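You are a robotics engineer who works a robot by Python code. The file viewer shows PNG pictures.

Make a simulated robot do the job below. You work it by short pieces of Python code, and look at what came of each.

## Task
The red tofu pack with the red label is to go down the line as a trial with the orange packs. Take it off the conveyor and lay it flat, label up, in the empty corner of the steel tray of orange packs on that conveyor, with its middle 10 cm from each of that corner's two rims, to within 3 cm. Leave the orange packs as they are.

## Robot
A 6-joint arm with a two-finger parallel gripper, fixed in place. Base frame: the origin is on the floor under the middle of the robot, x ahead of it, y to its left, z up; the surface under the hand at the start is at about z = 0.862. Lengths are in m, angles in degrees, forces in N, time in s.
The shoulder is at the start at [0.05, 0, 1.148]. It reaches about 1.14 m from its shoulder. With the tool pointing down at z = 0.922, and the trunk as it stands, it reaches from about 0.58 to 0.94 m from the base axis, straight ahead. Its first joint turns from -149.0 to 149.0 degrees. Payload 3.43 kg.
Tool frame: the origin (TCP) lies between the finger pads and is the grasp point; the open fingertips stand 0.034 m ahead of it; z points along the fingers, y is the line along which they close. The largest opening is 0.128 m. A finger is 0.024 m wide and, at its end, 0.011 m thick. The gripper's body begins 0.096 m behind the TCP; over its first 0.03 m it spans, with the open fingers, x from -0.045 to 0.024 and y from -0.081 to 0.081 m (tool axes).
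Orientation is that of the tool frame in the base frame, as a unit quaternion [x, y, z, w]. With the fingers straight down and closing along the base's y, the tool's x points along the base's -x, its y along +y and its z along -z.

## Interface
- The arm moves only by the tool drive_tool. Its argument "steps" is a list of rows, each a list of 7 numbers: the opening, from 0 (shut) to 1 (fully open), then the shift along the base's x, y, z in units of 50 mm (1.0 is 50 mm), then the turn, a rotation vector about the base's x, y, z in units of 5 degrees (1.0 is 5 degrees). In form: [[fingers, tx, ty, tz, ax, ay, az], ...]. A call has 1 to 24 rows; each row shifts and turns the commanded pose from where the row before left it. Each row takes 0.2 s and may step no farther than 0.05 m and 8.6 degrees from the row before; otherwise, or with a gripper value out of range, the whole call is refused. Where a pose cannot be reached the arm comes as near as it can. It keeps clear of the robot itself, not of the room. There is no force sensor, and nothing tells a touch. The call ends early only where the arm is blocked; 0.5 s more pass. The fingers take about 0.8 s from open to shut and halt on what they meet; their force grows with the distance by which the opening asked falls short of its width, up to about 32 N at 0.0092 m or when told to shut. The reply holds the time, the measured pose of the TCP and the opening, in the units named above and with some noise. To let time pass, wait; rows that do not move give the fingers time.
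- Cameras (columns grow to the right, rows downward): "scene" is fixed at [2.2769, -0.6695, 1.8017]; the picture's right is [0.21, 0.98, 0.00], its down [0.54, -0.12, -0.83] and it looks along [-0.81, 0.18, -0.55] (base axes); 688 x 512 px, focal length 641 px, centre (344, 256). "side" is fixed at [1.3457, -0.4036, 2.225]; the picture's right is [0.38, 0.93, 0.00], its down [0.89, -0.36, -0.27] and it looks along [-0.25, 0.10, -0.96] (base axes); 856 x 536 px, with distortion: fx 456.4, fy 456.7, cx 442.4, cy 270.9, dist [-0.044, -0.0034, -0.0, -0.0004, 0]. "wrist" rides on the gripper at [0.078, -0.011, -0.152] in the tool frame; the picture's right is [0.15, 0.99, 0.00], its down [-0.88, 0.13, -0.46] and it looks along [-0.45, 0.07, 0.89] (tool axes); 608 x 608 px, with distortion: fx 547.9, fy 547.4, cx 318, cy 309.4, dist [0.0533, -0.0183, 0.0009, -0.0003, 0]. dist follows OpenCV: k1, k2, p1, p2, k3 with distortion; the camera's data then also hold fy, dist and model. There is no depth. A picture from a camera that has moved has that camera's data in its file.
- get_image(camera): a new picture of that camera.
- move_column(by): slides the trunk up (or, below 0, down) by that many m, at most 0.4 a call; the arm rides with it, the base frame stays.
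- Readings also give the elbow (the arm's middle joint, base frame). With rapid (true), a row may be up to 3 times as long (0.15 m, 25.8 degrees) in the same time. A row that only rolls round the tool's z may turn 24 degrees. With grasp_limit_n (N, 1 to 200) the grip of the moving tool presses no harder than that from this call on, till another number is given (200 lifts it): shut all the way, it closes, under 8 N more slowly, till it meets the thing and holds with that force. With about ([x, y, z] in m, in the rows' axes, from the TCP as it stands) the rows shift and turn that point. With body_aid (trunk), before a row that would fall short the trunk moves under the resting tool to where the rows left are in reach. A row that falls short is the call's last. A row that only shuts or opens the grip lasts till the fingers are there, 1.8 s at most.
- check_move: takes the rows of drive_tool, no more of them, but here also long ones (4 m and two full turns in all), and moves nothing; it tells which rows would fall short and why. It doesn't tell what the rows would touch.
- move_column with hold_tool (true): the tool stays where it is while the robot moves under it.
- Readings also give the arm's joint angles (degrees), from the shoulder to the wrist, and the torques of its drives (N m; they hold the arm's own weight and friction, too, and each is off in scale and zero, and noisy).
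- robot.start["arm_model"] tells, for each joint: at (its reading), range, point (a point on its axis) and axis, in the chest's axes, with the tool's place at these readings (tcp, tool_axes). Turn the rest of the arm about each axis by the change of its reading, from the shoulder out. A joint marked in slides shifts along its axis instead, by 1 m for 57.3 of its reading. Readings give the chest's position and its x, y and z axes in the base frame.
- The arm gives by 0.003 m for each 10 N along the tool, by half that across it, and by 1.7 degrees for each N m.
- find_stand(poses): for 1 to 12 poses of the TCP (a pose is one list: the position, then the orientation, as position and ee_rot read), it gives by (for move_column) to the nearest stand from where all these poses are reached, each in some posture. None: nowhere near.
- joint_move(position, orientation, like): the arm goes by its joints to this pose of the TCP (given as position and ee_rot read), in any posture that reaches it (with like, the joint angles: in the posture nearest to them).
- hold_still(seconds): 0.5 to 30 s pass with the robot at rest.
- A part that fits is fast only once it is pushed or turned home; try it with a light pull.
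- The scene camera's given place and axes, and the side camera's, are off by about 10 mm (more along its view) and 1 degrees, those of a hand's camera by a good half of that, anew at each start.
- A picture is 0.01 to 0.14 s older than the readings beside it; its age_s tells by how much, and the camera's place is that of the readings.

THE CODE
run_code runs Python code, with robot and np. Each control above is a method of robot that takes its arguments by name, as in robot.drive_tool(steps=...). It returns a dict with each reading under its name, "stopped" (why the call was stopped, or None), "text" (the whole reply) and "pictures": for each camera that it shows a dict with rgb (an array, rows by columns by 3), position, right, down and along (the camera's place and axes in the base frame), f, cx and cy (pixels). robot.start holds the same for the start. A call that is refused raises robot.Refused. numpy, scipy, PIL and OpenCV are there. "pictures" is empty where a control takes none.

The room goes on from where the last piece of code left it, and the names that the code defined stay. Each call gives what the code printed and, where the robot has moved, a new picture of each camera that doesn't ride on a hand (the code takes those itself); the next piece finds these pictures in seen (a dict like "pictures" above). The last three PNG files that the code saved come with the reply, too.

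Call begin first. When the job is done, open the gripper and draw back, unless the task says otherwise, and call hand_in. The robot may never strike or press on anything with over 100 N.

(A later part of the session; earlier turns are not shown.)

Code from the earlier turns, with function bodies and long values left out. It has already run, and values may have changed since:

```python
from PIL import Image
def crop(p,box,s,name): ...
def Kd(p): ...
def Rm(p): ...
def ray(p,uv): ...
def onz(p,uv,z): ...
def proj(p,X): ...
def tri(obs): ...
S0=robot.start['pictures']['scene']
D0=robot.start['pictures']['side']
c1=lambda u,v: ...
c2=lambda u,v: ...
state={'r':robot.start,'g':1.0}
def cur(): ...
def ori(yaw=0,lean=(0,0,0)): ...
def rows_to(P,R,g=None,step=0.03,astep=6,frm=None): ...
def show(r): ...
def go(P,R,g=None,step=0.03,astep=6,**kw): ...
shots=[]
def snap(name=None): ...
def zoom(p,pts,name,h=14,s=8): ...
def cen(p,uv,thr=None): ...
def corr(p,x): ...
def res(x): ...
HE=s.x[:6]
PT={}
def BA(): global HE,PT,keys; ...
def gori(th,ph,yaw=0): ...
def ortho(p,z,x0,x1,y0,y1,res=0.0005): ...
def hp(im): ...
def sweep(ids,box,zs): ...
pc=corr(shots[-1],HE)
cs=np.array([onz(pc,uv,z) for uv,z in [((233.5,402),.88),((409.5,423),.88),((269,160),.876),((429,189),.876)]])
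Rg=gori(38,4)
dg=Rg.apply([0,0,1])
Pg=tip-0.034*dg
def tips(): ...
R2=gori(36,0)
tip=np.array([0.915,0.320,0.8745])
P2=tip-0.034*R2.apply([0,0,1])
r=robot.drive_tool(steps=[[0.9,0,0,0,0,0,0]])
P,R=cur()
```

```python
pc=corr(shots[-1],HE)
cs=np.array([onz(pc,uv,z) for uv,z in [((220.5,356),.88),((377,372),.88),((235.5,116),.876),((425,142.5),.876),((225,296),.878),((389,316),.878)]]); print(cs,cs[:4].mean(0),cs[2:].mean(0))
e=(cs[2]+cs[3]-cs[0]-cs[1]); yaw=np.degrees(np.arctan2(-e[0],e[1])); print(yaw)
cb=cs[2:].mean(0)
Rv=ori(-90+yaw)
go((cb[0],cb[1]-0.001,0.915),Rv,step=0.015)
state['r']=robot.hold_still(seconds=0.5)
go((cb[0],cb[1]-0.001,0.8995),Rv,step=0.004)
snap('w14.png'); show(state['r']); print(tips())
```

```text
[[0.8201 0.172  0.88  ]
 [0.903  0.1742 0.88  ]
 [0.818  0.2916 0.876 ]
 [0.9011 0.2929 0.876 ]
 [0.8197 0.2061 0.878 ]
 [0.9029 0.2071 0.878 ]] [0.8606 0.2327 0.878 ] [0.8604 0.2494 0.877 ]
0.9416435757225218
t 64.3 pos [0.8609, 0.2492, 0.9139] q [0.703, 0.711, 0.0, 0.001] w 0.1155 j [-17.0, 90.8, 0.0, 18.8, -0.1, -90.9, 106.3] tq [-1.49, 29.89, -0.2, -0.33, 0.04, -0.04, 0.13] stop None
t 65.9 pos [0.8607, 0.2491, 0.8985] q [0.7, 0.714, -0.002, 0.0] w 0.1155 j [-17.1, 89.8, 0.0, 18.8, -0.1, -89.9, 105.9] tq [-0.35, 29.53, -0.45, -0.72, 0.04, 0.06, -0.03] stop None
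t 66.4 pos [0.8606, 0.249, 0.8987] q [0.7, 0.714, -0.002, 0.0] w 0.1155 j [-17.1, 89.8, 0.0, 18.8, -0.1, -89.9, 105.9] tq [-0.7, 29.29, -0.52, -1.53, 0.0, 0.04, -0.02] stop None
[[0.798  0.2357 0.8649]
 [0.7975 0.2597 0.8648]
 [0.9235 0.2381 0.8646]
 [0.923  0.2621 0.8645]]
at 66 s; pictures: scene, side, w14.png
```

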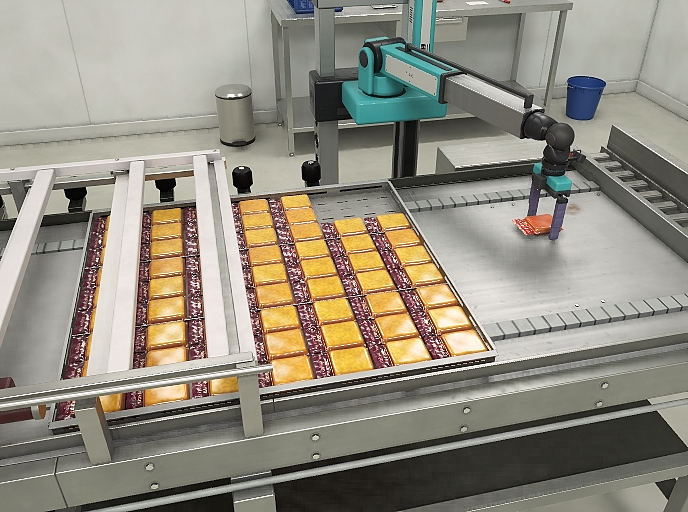

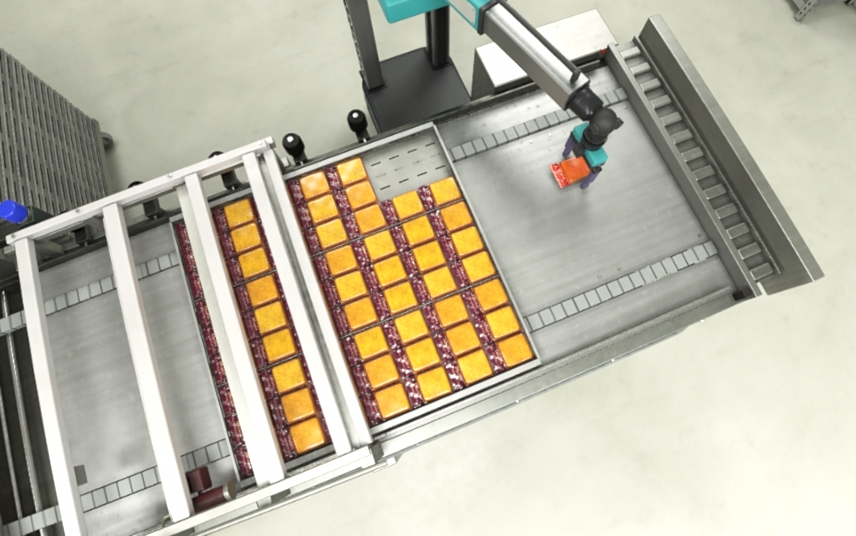

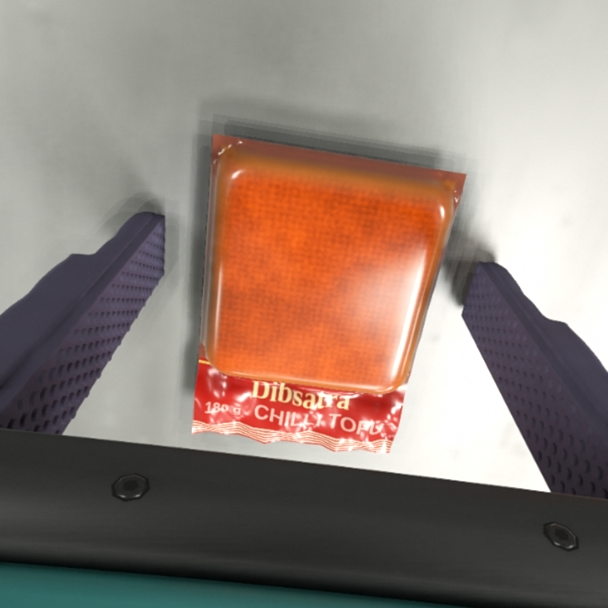

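```python
r=robot.drive_tool(steps=[[0,0,0,0,0,0,0]]*2,grasp_limit_n=12); state['r']=r; state['g']=0.0; show(r)
pa=snap('w15.png'); show(state['r'])
Pgr,Rgr=cur()
go(Pgr+[0,0,0.012],Rgr,step=0.004)
pb=snap('w16.png'); show(state['r'])
for i in range(3):
    state['r']=robot.hold_still(seconds=1.0); print(state['r']['time'],state['r']['gripper_width'])
pc_=snap('w17.png'); show(state['r'])
```

```text
t 70.8 pos [0.8608, 0.2487, 0.8989] q [0.7, 0.714, -0.002, 0.002] w 0.0723 j [-17.1, 89.8, 0.0, 18.8, -0.2, -89.8, 105.8] tq [-0.55, 29.64, -0.29, -0.3, -0.05, 0.03, 0.0] stop None
t 71.3 pos [0.8607, 0.2489, 0.8989] q [0.7, 0.714, -0.002, 0.002] w 0.0719 j [-17.1, 89.8, 0.0, 18.8, -0.2, -89.9, 105.9] tq [-0.85, 28.83, -0.31, -0.67, -0.08, 0.02, 0.05] stop None
t 72.6 pos [0.861, 0.2487, 0.9098] q [0.699, 0.715, 0.0, -0.002] w 0.0718 j [-16.9, 90.6, 0.0, 18.8, 0.2, -90.7, 105.6] tq [-0.56, 31.76, -0.47, -0.25, 0.02, -0.03, -0.02] stop None
t 73.4 pos [0.8612, 0.2489, 0.9103] q [0.699, 0.715, 0.0, -0.002] w 0.0717 j [-16.9, 90.6, 0.0, 18.8, 0.3, -90.7, 105.6] tq [-0.69, 31.86, -0.5, 0.14, 0.04, 0.02, 0.1] stop None
74.5 0.0717
75.6 0.0717
77.0 0.0717
t 77.5 pos [0.8603, 0.2479, 0.9099] q [0.699, 0.715, 0.0, -0.003] w 0.0717 j [-16.9, 90.6, 0.0, 18.8, 0.4, -90.8, 105.5] tq [-0.08, 31.82, -0.34, -1.1, -0.02, -0.01, 0.01] stop None
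at 78 s; pictures: scene, side, w15.png, w16.png, w17.png
```

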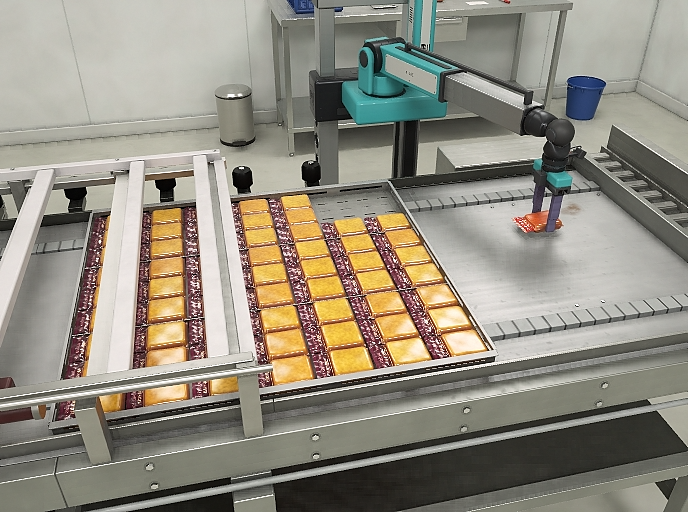

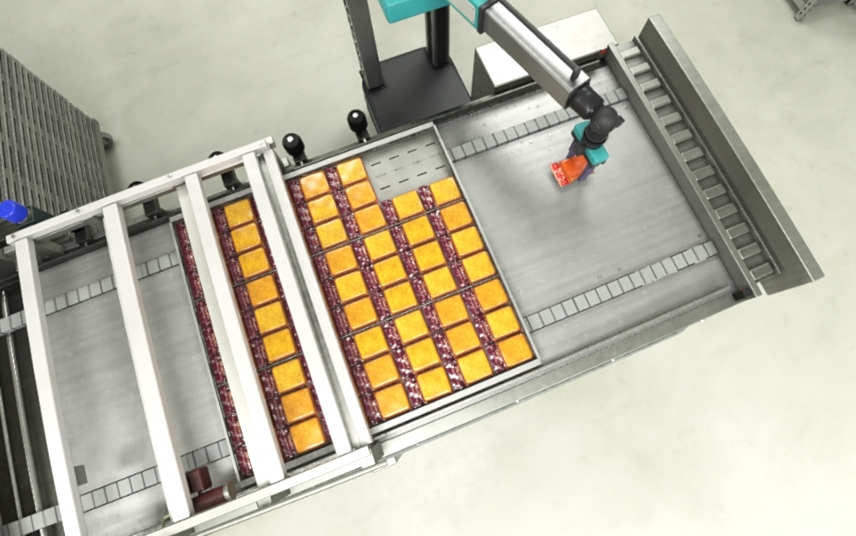

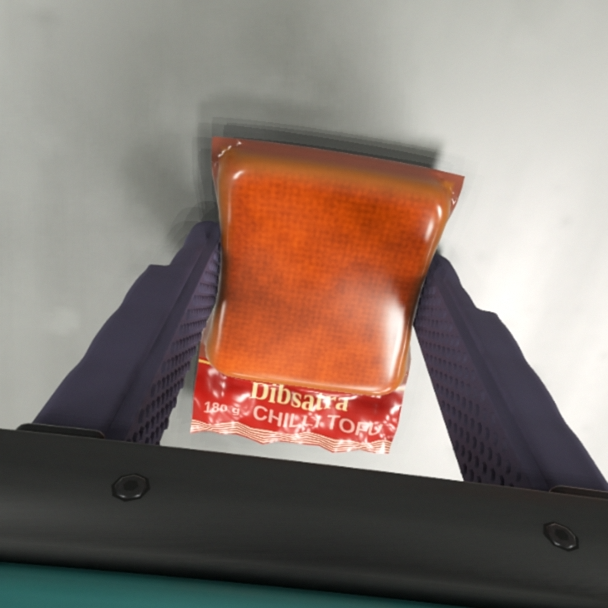

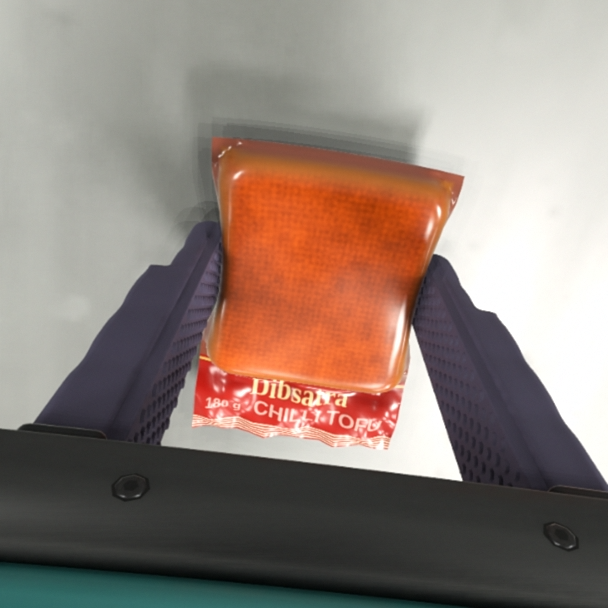

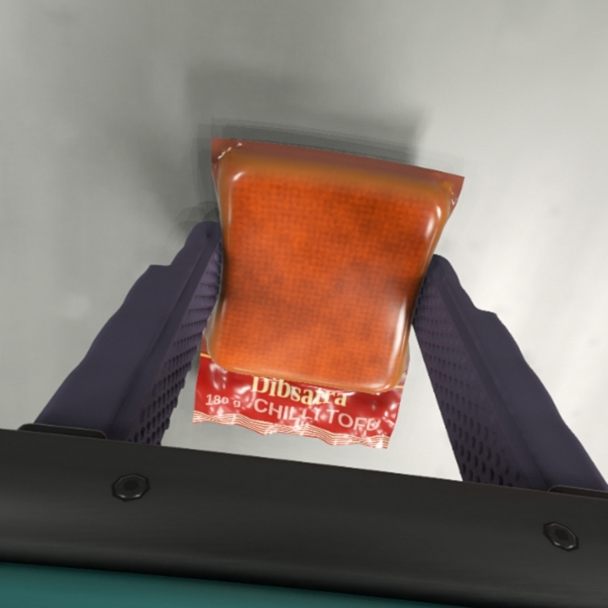

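```python
p5=corr(shots[5],HE)
print('orange edges',[onz(p5,uv,.892) for uv in [(603,95),(552,236),(540,283),(265,401),(368,413),(472,426)]])
print('rim',[onz(p5,uv,.911) for uv in [(301,41),(250,450),(228,450),(606,92),(606,75),(304,27)]])
Rv=ori(-90+0.9)
go((0.86,0.249,0.975),Rv,step=0.012)
print(robot.check_move(steps=rows_to((0.659,-0.03,0.975),Rv,step=.05)+rows_to((0.659,-0.219,0.975),Rv,step=.05,frm=(np.array((0.659,-0.03,0.975)),Rv))+[[0,0,0,-.6,0,0,0]]*2)['text'])
go((0.66,-0.03,0.975),Rv,step=0.016)
snap('w18.png'); show(state['r']); print(len(shots)-1)
```

```text
orange edges [array([ 0.737 , -0.1332,  0.892 ]), array([ 0.738, -0.22 ,  0.892]), array([ 0.7416, -0.2537,  0.892 ]), array([ 0.5655, -0.3815,  0.892 ]), array([ 0.6463, -0.3808,  0.892 ]), array([ 0.7296, -0.3806,  0.892 ])]
rim [array([ 0.5597, -0.13  ,  0.911 ]), array([ 0.5592, -0.4146,  0.911 ]), array([ 0.5426, -0.4171,  0.911 ]), array([ 0.7287, -0.1309,  0.911 ]), array([ 0.7253, -0.1228,  0.911 ]), array([ 0.5604, -0.1234,  0.911 ])]
t 79.2 pos [0.8605, 0.2496, 0.9757] q [0.702, 0.712, 0.0, 0.002] w 0.0717 j [-17.2, 95.0, 0.0, 18.9, -0.2, -94.8, 106.3] tq [-0.53, 31.44, -0.55, 2.42, 0.03, 0.0, 0.1] stop None
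every row is in reach
t 84.0 pos [0.6601, -0.0302, 0.9766] q [0.701, 0.713, -0.001, 0.001] w 0.0717 j [2.8, 96.9, 0.0, 5.5, -0.2, -97.0, 86.2] tq [-1.68, 23.12, -0.41, 2.32, -0.2, -0.1, 0.09] stop None
t 84.5 pos [0.6605, -0.03, 0.9764] q [0.701, 0.713, -0.002, 0.0] w 0.0717 j [2.7, 96.9, 0.0, 5.5, -0.2, -97.0, 86.2] tq [-0.53, 22.93, -0.59, 2.34, -0.01, 0.02, 0.03] stop None
21
at 85 s; pictures: scene, side, w18.png
```

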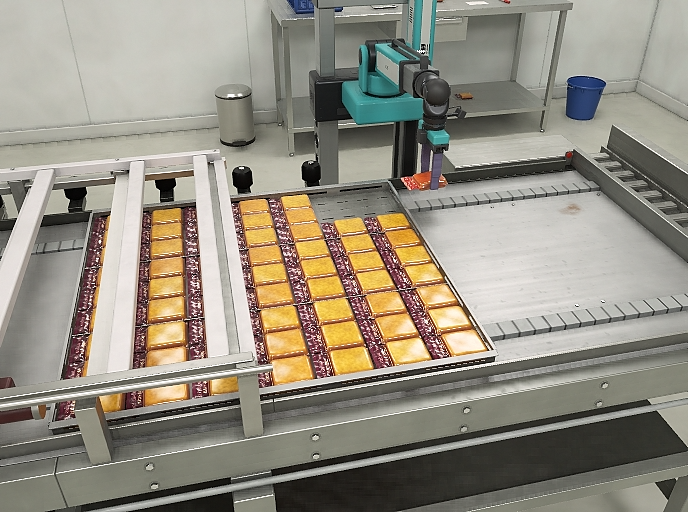

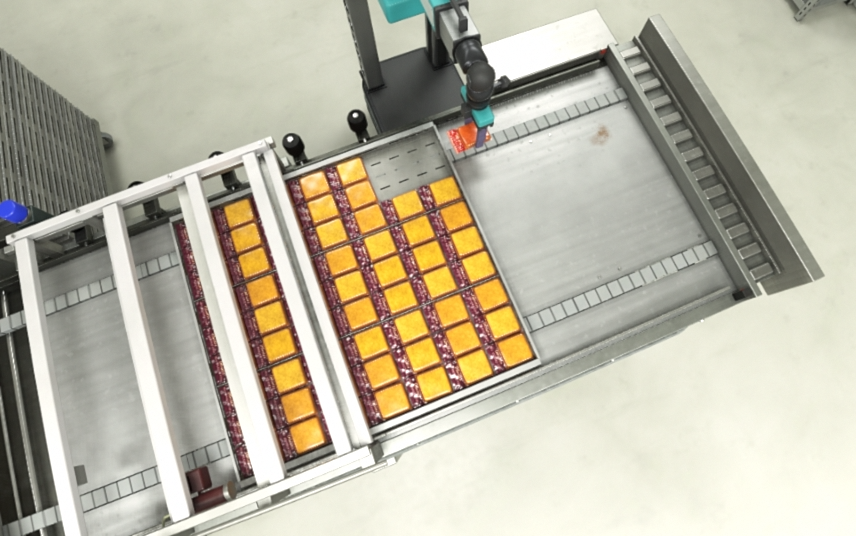

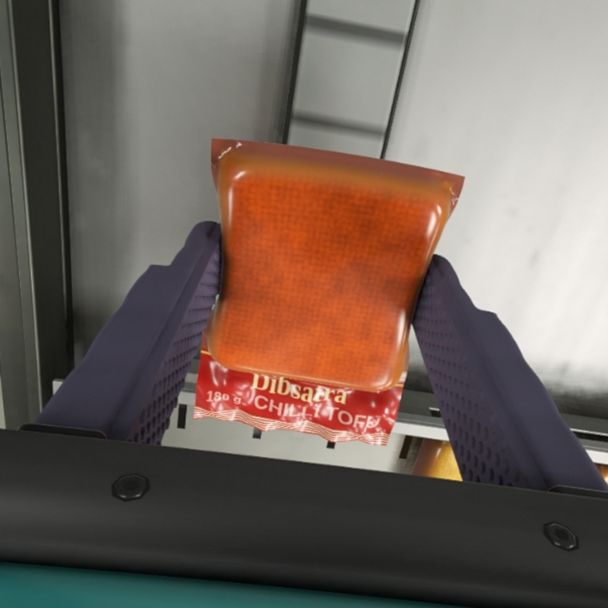

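```python
Rv=ori(-90)
go((0.658,-0.219,0.975),Rv,step=0.016)
snap('w19.png'); 
go((0.658,-0.219,0.934),Rv,step=0.008)
snap('w20.png'); show(state['r']); print(len(shots)-1)
for i in (-2,-1):
    pc=corr(shots[i],HE); print({k:np.round(proj(pc,PT[k])[0]) for k in PT if k[0] in 'sr'})
```

```text
t 87.6 pos [0.6575, -0.2206, 0.9757] q [0.708, 0.706, 0.0, 0.002] w 0.0714 j [20.0, 96.5, 0.0, 7.4, 0.0, -96.3, 70.1] tq [-1.0, 24.32, -0.56, 2.2, 0.03, -0.03, 0.04] stop None
t 89.8 pos [0.6584, -0.2185, 0.9342] q [0.708, 0.707, -0.001, -0.003] w 0.0714 j [19.7, 92.9, 0.0, 7.3, 0.0, -93.1, 70.4] tq [-0.55, 23.54, -0.61, 0.72, -0.01, 0.07, 0.05] stop None
t 90.3 pos [0.6585, -0.2186, 0.934] q [0.708, 0.707, -0.001, -0.003] w 0.0714 j [19.8, 92.9, 0.0, 7.4, 0.0, -93.1, 70.3] tq [-0.68, 24.8, -0.91, 0.89, 0.01, -0.03, 0.04] stop None
23
{'s11': array([206.,  49.]), 's12': array([199., 196.]), 's13': array([192., 313.]), 's14': array([183., 410.]), 's31': array([416.,  86.]), 's32': array([384., 225.]), 's33': array([360., 335.]), 's34': array([337., 428.]), 'rimout': array([ 19., -80.]), 'rimin': array([ 71., -59.])}
{'s11': array([181.,  60.]), 's12': array([176., 227.]), 's13': array([170., 357.]), 's14': array([162., 462.]), 's31': array([426., 102.]), 's32': array([389., 259.]), 's33': array([361., 381.]), 's34': array([336., 482.]), 'rimout': array([-57., -97.]), 'rimin': array([  7., -71.])}
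at 90 s; pictures: scene, side, w19.png, w20.png
```

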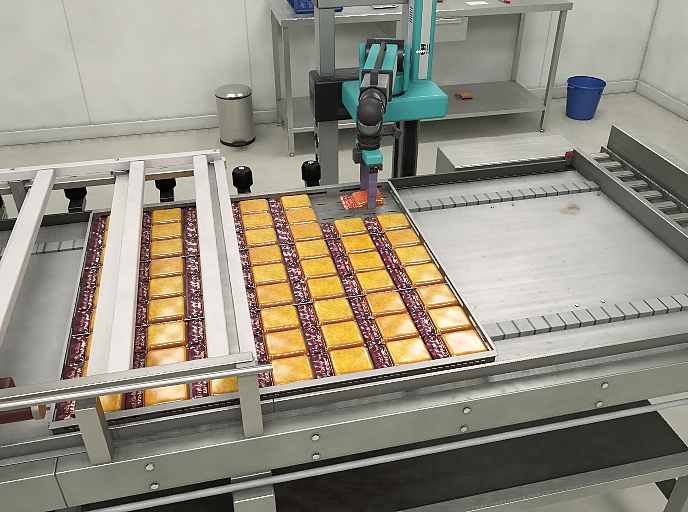

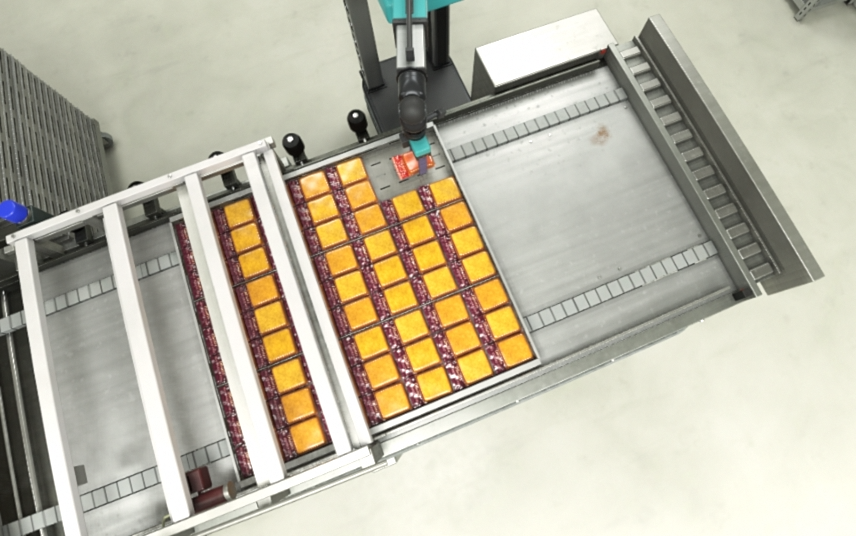

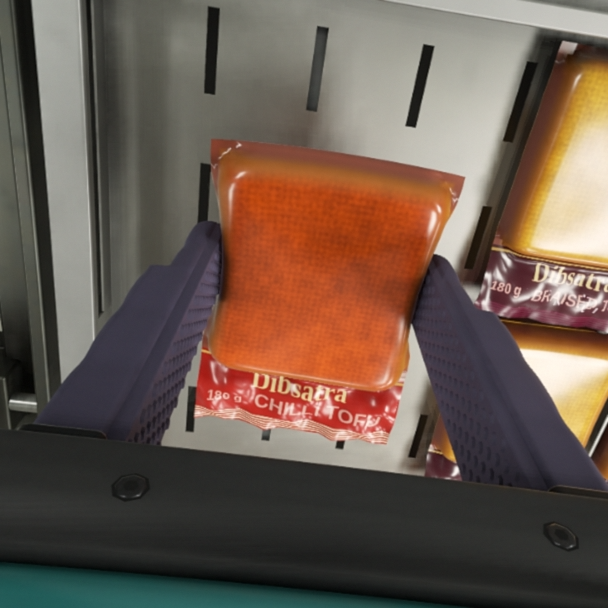

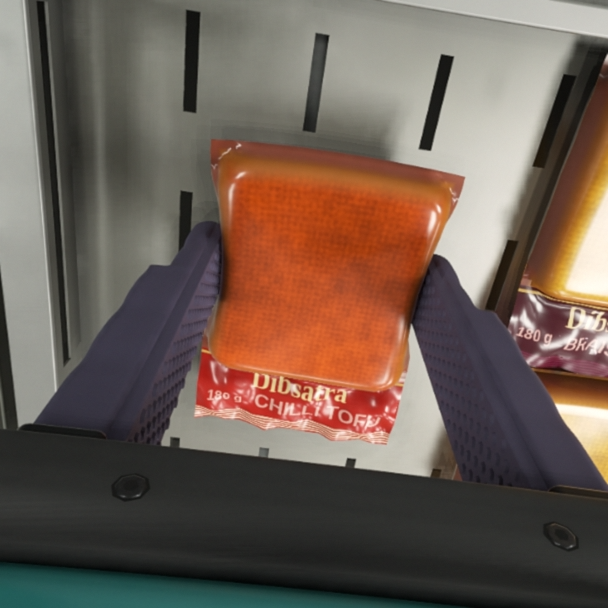

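```python
go((0.659,-0.219,0.9135),Rv,step=0.003)
snap('w21.png'); show(state['r'])
sc=robot.get_image(camera='scene')['pictures']['scene']; crop(sc,(305,160,425,240),8,'c1.png')
```

```text
t 92.0 pos [0.6587, -0.221, 0.9141] q [0.707, 0.707, 0.0, 0.001] w 0.0711 j [19.8, 91.1, 0.0, 7.2, 0.0, -91.0, 70.4] tq [-0.72, 21.63, -0.52, -0.84, -0.06, 0.12, 0.0] stop None
t 92.5 pos [0.6586, -0.221, 0.914] q [0.707, 0.707, 0.0, 0.001] w 0.0711 j [19.8, 91.1, 0.0, 7.2, 0.0, -91.0, 70.4] tq [-0.07, 22.23, -0.9, -0.87, -0.11, 0.08, 0.02] stop None
at 93 s; pictures: scene, side, w21.png, c1.png
```

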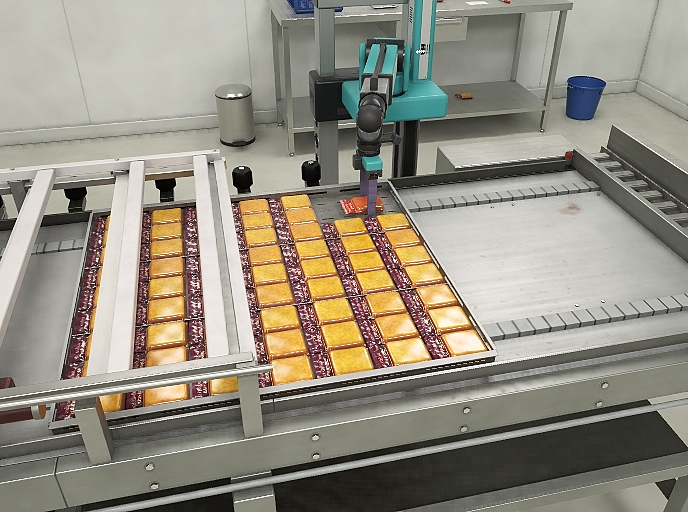

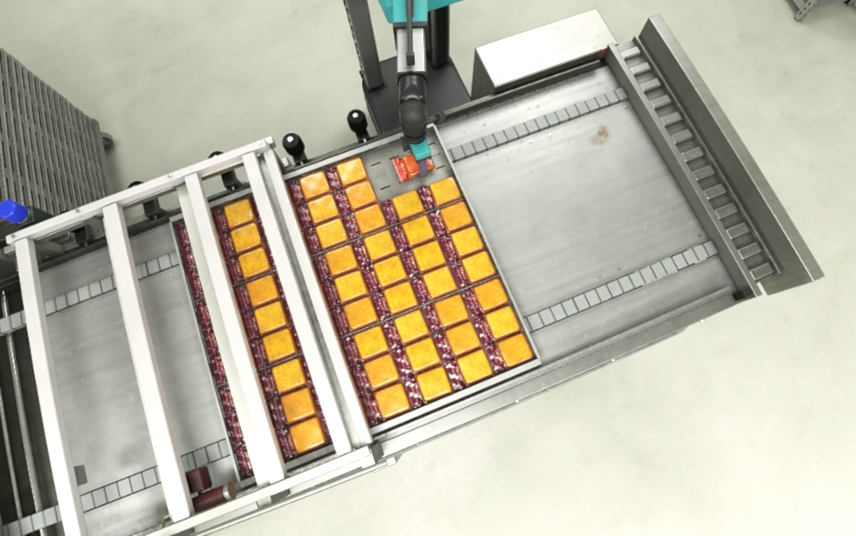

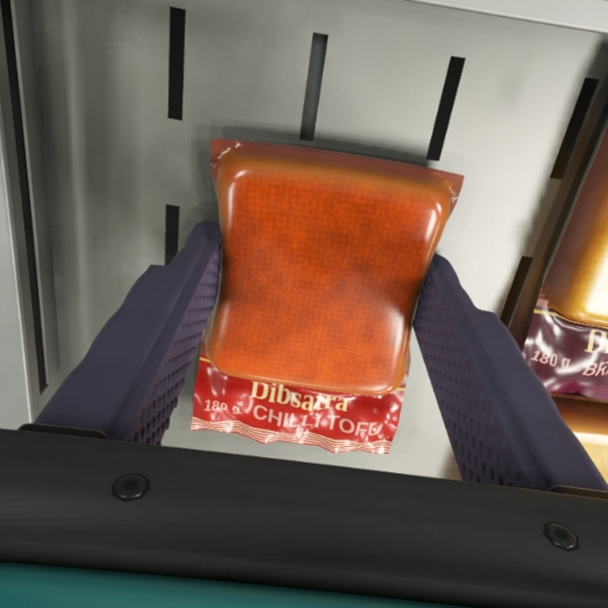

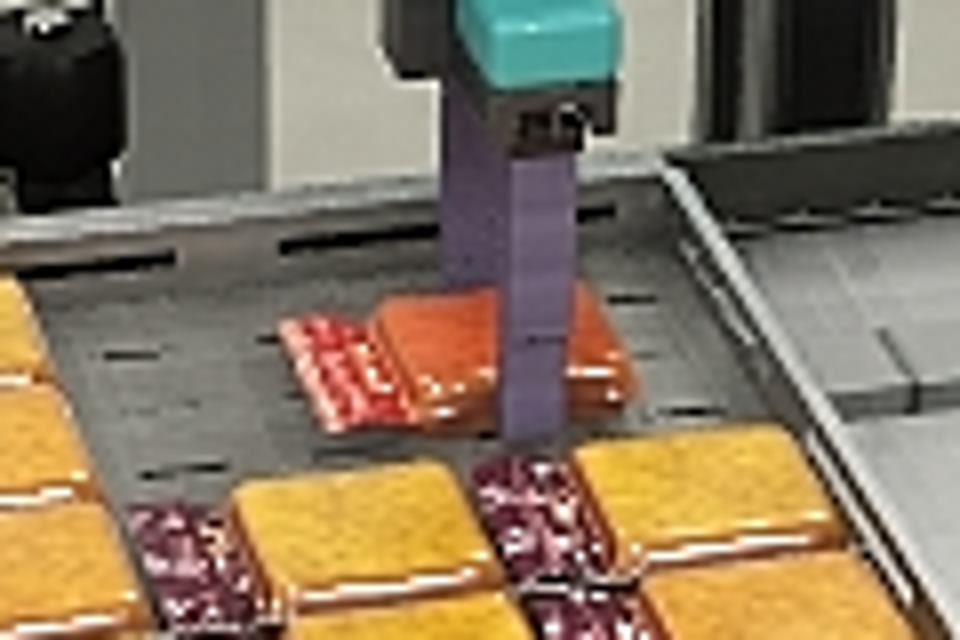

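```python
r=robot.drive_tool(steps=[[0.64,0,0,0,0,0,0],[0.76,0,0,0,0,0,0]]); state['r']=r; state['g']=0.76; show(r)
snap('w22.png')
P,R=cur()
go(P+[0,0,0.05],R,step=0.008)
go((0.62,-0.19,1.06),Rv,g=1.0,step=0.02)
snap('w23.png'); show(state['r'])
```

```text
t 93.9 pos [0.6576, -0.2191, 0.9126] q [0.706, 0.708, -0.001, 0.001] w 0.0975 j [19.8, 91.0, 0.0, 7.2, 0.0, -90.8, 70.0] tq [-0.65, 22.94, -0.33, -0.37, -0.07, 0.02, 0.05] stop None
t 96.2 pos [0.6599, -0.2191, 0.9644] q [0.706, 0.708, -0.001, 0.001] w 0.0975 j [19.7, 95.4, 0.0, 7.4, 0.0, -95.3, 70.1] tq [-0.82, 22.72, -0.74, 2.03, -0.01, -0.03, 0.07] stop None
t 97.8 pos [0.6185, -0.1899, 1.0592] q [0.706, 0.708, 0.0, 0.001] w 0.128 j [18.5, 104.7, 0.0, 5.7, -0.1, -104.5, 71.3] tq [-0.78, 22.13, -0.34, 5.85, 0.01, -0.08, 0.09] stop None
t 98.3 pos [0.6187, -0.19, 1.059] q [0.706, 0.708, -0.001, 0.001] w 0.128 j [18.5, 104.7, 0.0, 5.7, 0.0, -104.6, 71.3] tq [-1.1, 21.6, -0.44, 5.96, 0.03, 0.0, 0.03] stop None
at 98 s; pictures: scene, side, w22.png, w23.png
```

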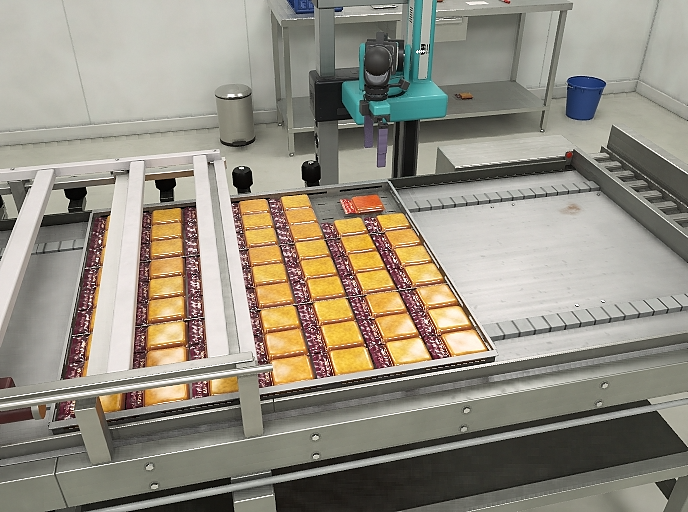

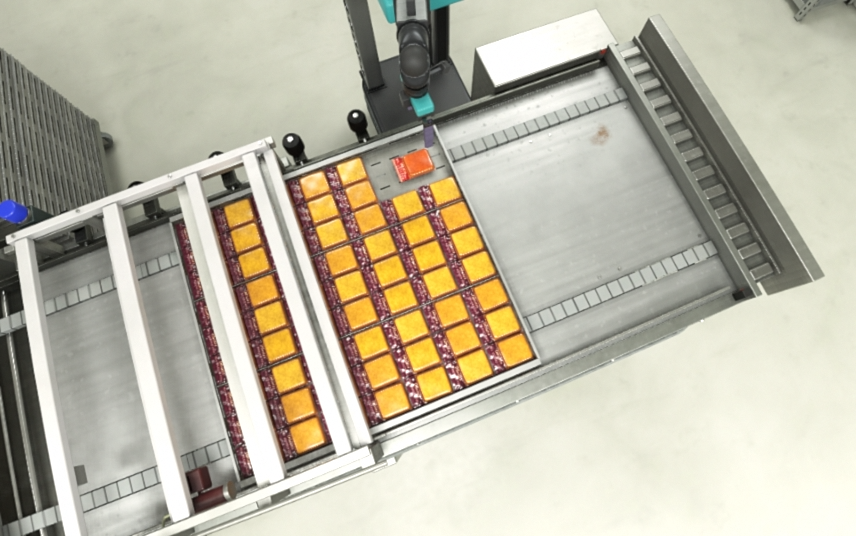

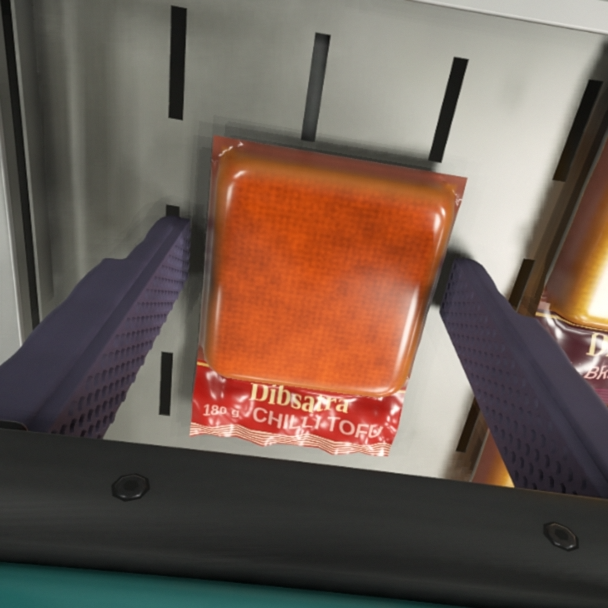

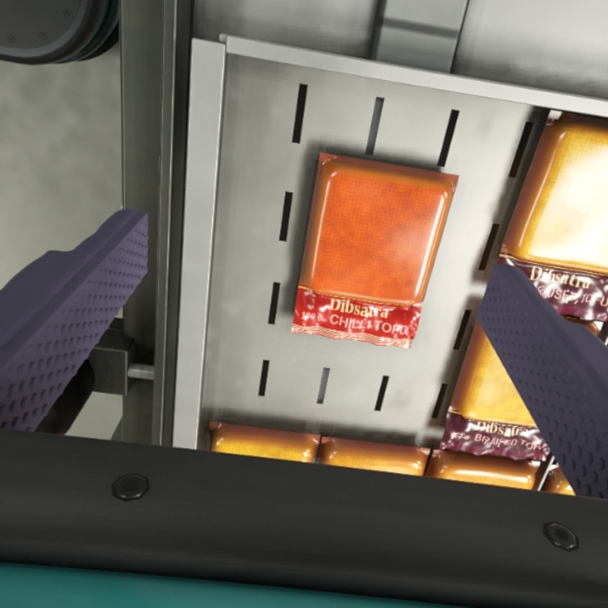

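```python
pc=corr(shots[-1],HE)
cs=np.array([onz(pc,uv,z) for uv,z in [((291,332),.894),((411,348),.894),((319.5,152.5),.891),((459,175),.891)]]); m=cs.mean(0)
ra=np.array([onz(pc,uv,.911) for uv in [(226,52),(197,445)]]); rb=np.array([onz(pc,uv,.911) for uv in [(226,52),(606,116)]])
def dl(m,l):
    d=(l[1]-l[0])[:2]; d/=np.linalg.norm(d); v=(m-l[0])[:2]; return abs(d[0]*v[1]-d[1]*v[0])
print(cs,m,ra,rb,'dist',dl(m,ra),dl(m,rb))
go((0.72,0.25,1.085),Rv,step=0.03)
state['r']=robot.hold_still(seconds=2)
a=robot.get_image(camera='side')['pictures']['side']; b=robot.get_image(camera='scene')['pictures']['scene']
d1=np.abs(a['rgb'].astype(int)-D0['rgb']).max(2); d2=np.abs(b['rgb'].astype(int)-S0['rgb']).max(2)
Image.fromarray(np.hstack([np.clip(d1[:512]*3,0,255),np.clip(d2*3,0,255)]).astype(np.uint8)).save('d.png')
crop(b,(305,160,425,240),8,'c1.png')
```

```text
[[ 0.616  -0.2931  0.894 ]
 [ 0.6992 -0.2931  0.894 ]
 [ 0.6168 -0.1733  0.891 ]
 [ 0.7003 -0.1737  0.891 ]] [ 0.6581 -0.2333  0.8925] [[ 0.5623 -0.1282  0.911 ]
 [ 0.5614 -0.3855  0.911 ]] [[ 0.5623 -0.1282  0.911 ]
 [ 0.7618 -0.1288  0.911 ]] dist 0.09617664854507516 0.10481285282486033
t 102.0 pos [0.7191, 0.2497, 1.0835] q [0.709, 0.705, 0.003, 0.0] w 0.128 j [-20.4, 104.3, 0.0, 12.4, 0.2, -104.1, 110.7] tq [-0.76, 25.99, -0.88, 5.79, 0.05, 0.07, -0.04] stop None
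at 104 s; pictures: scene, side, d.png, c1.png
```

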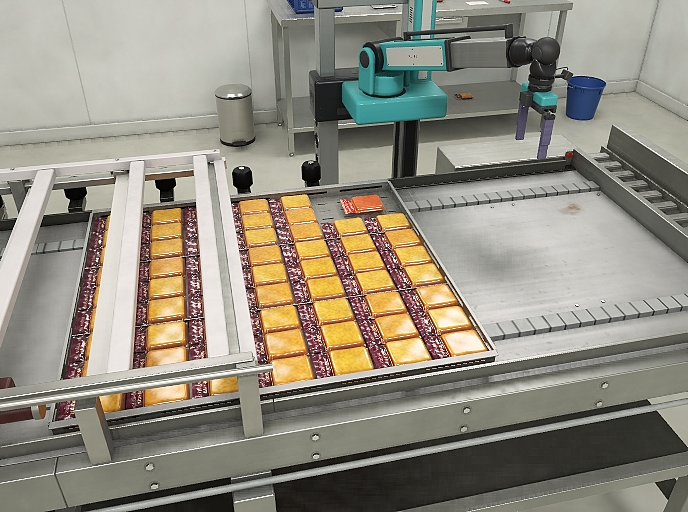

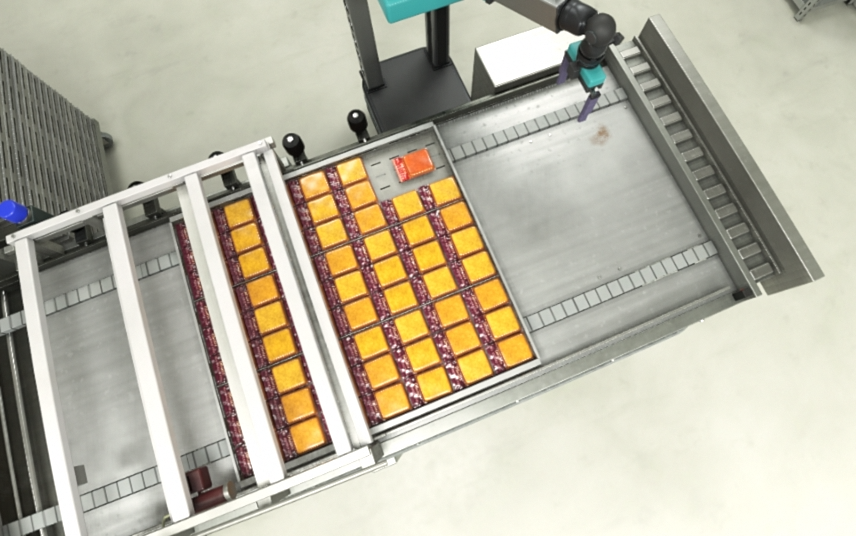

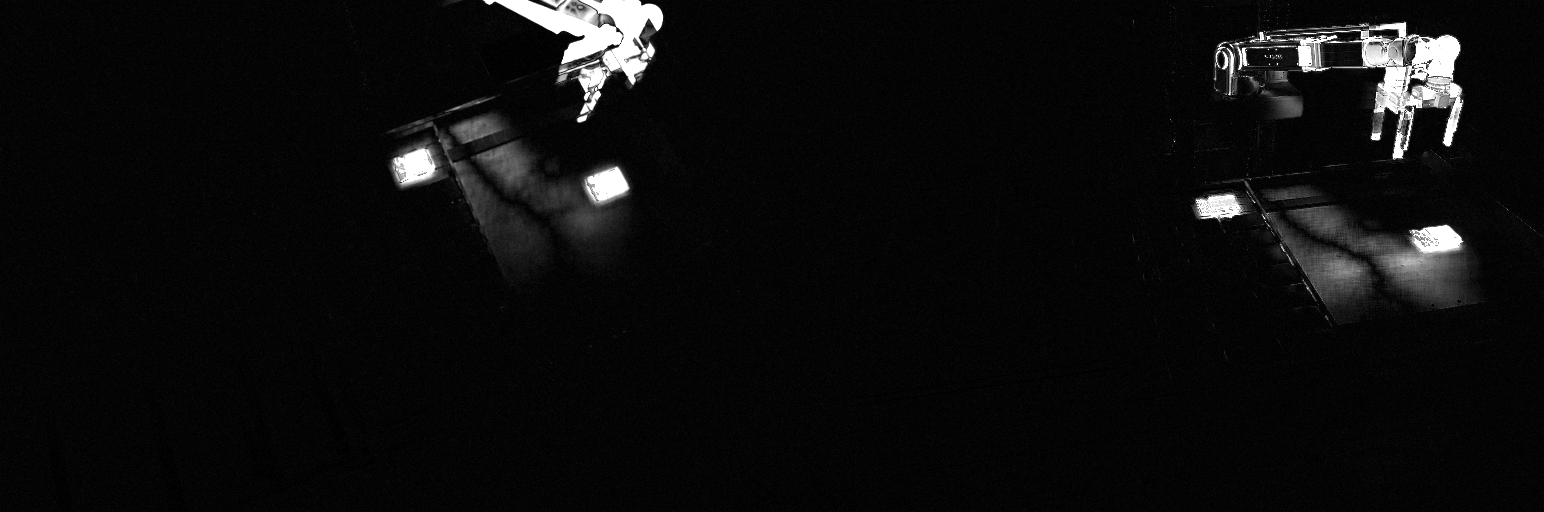

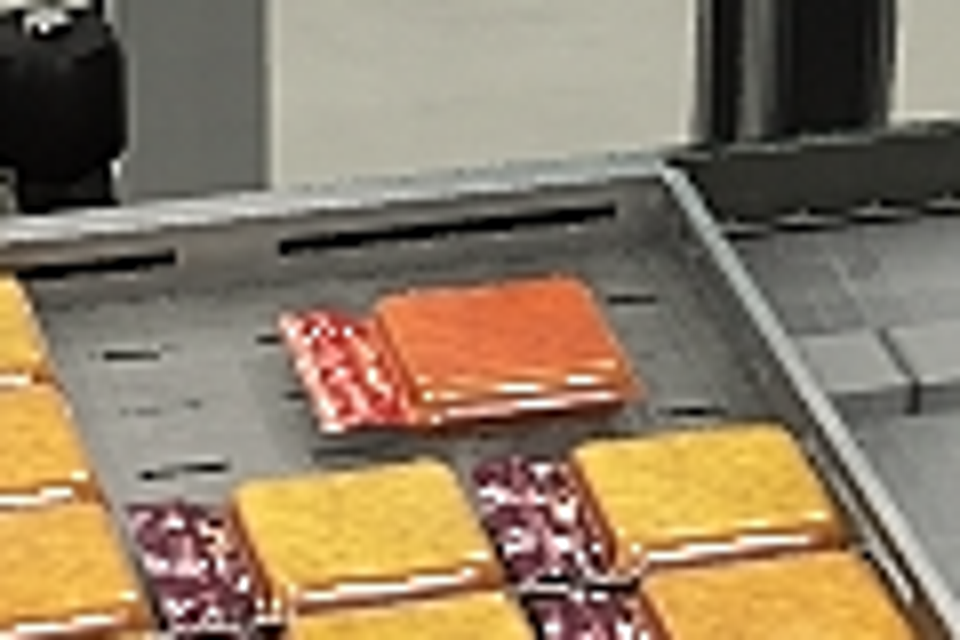

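Request:
hand_in()

```text
Handed in.
```

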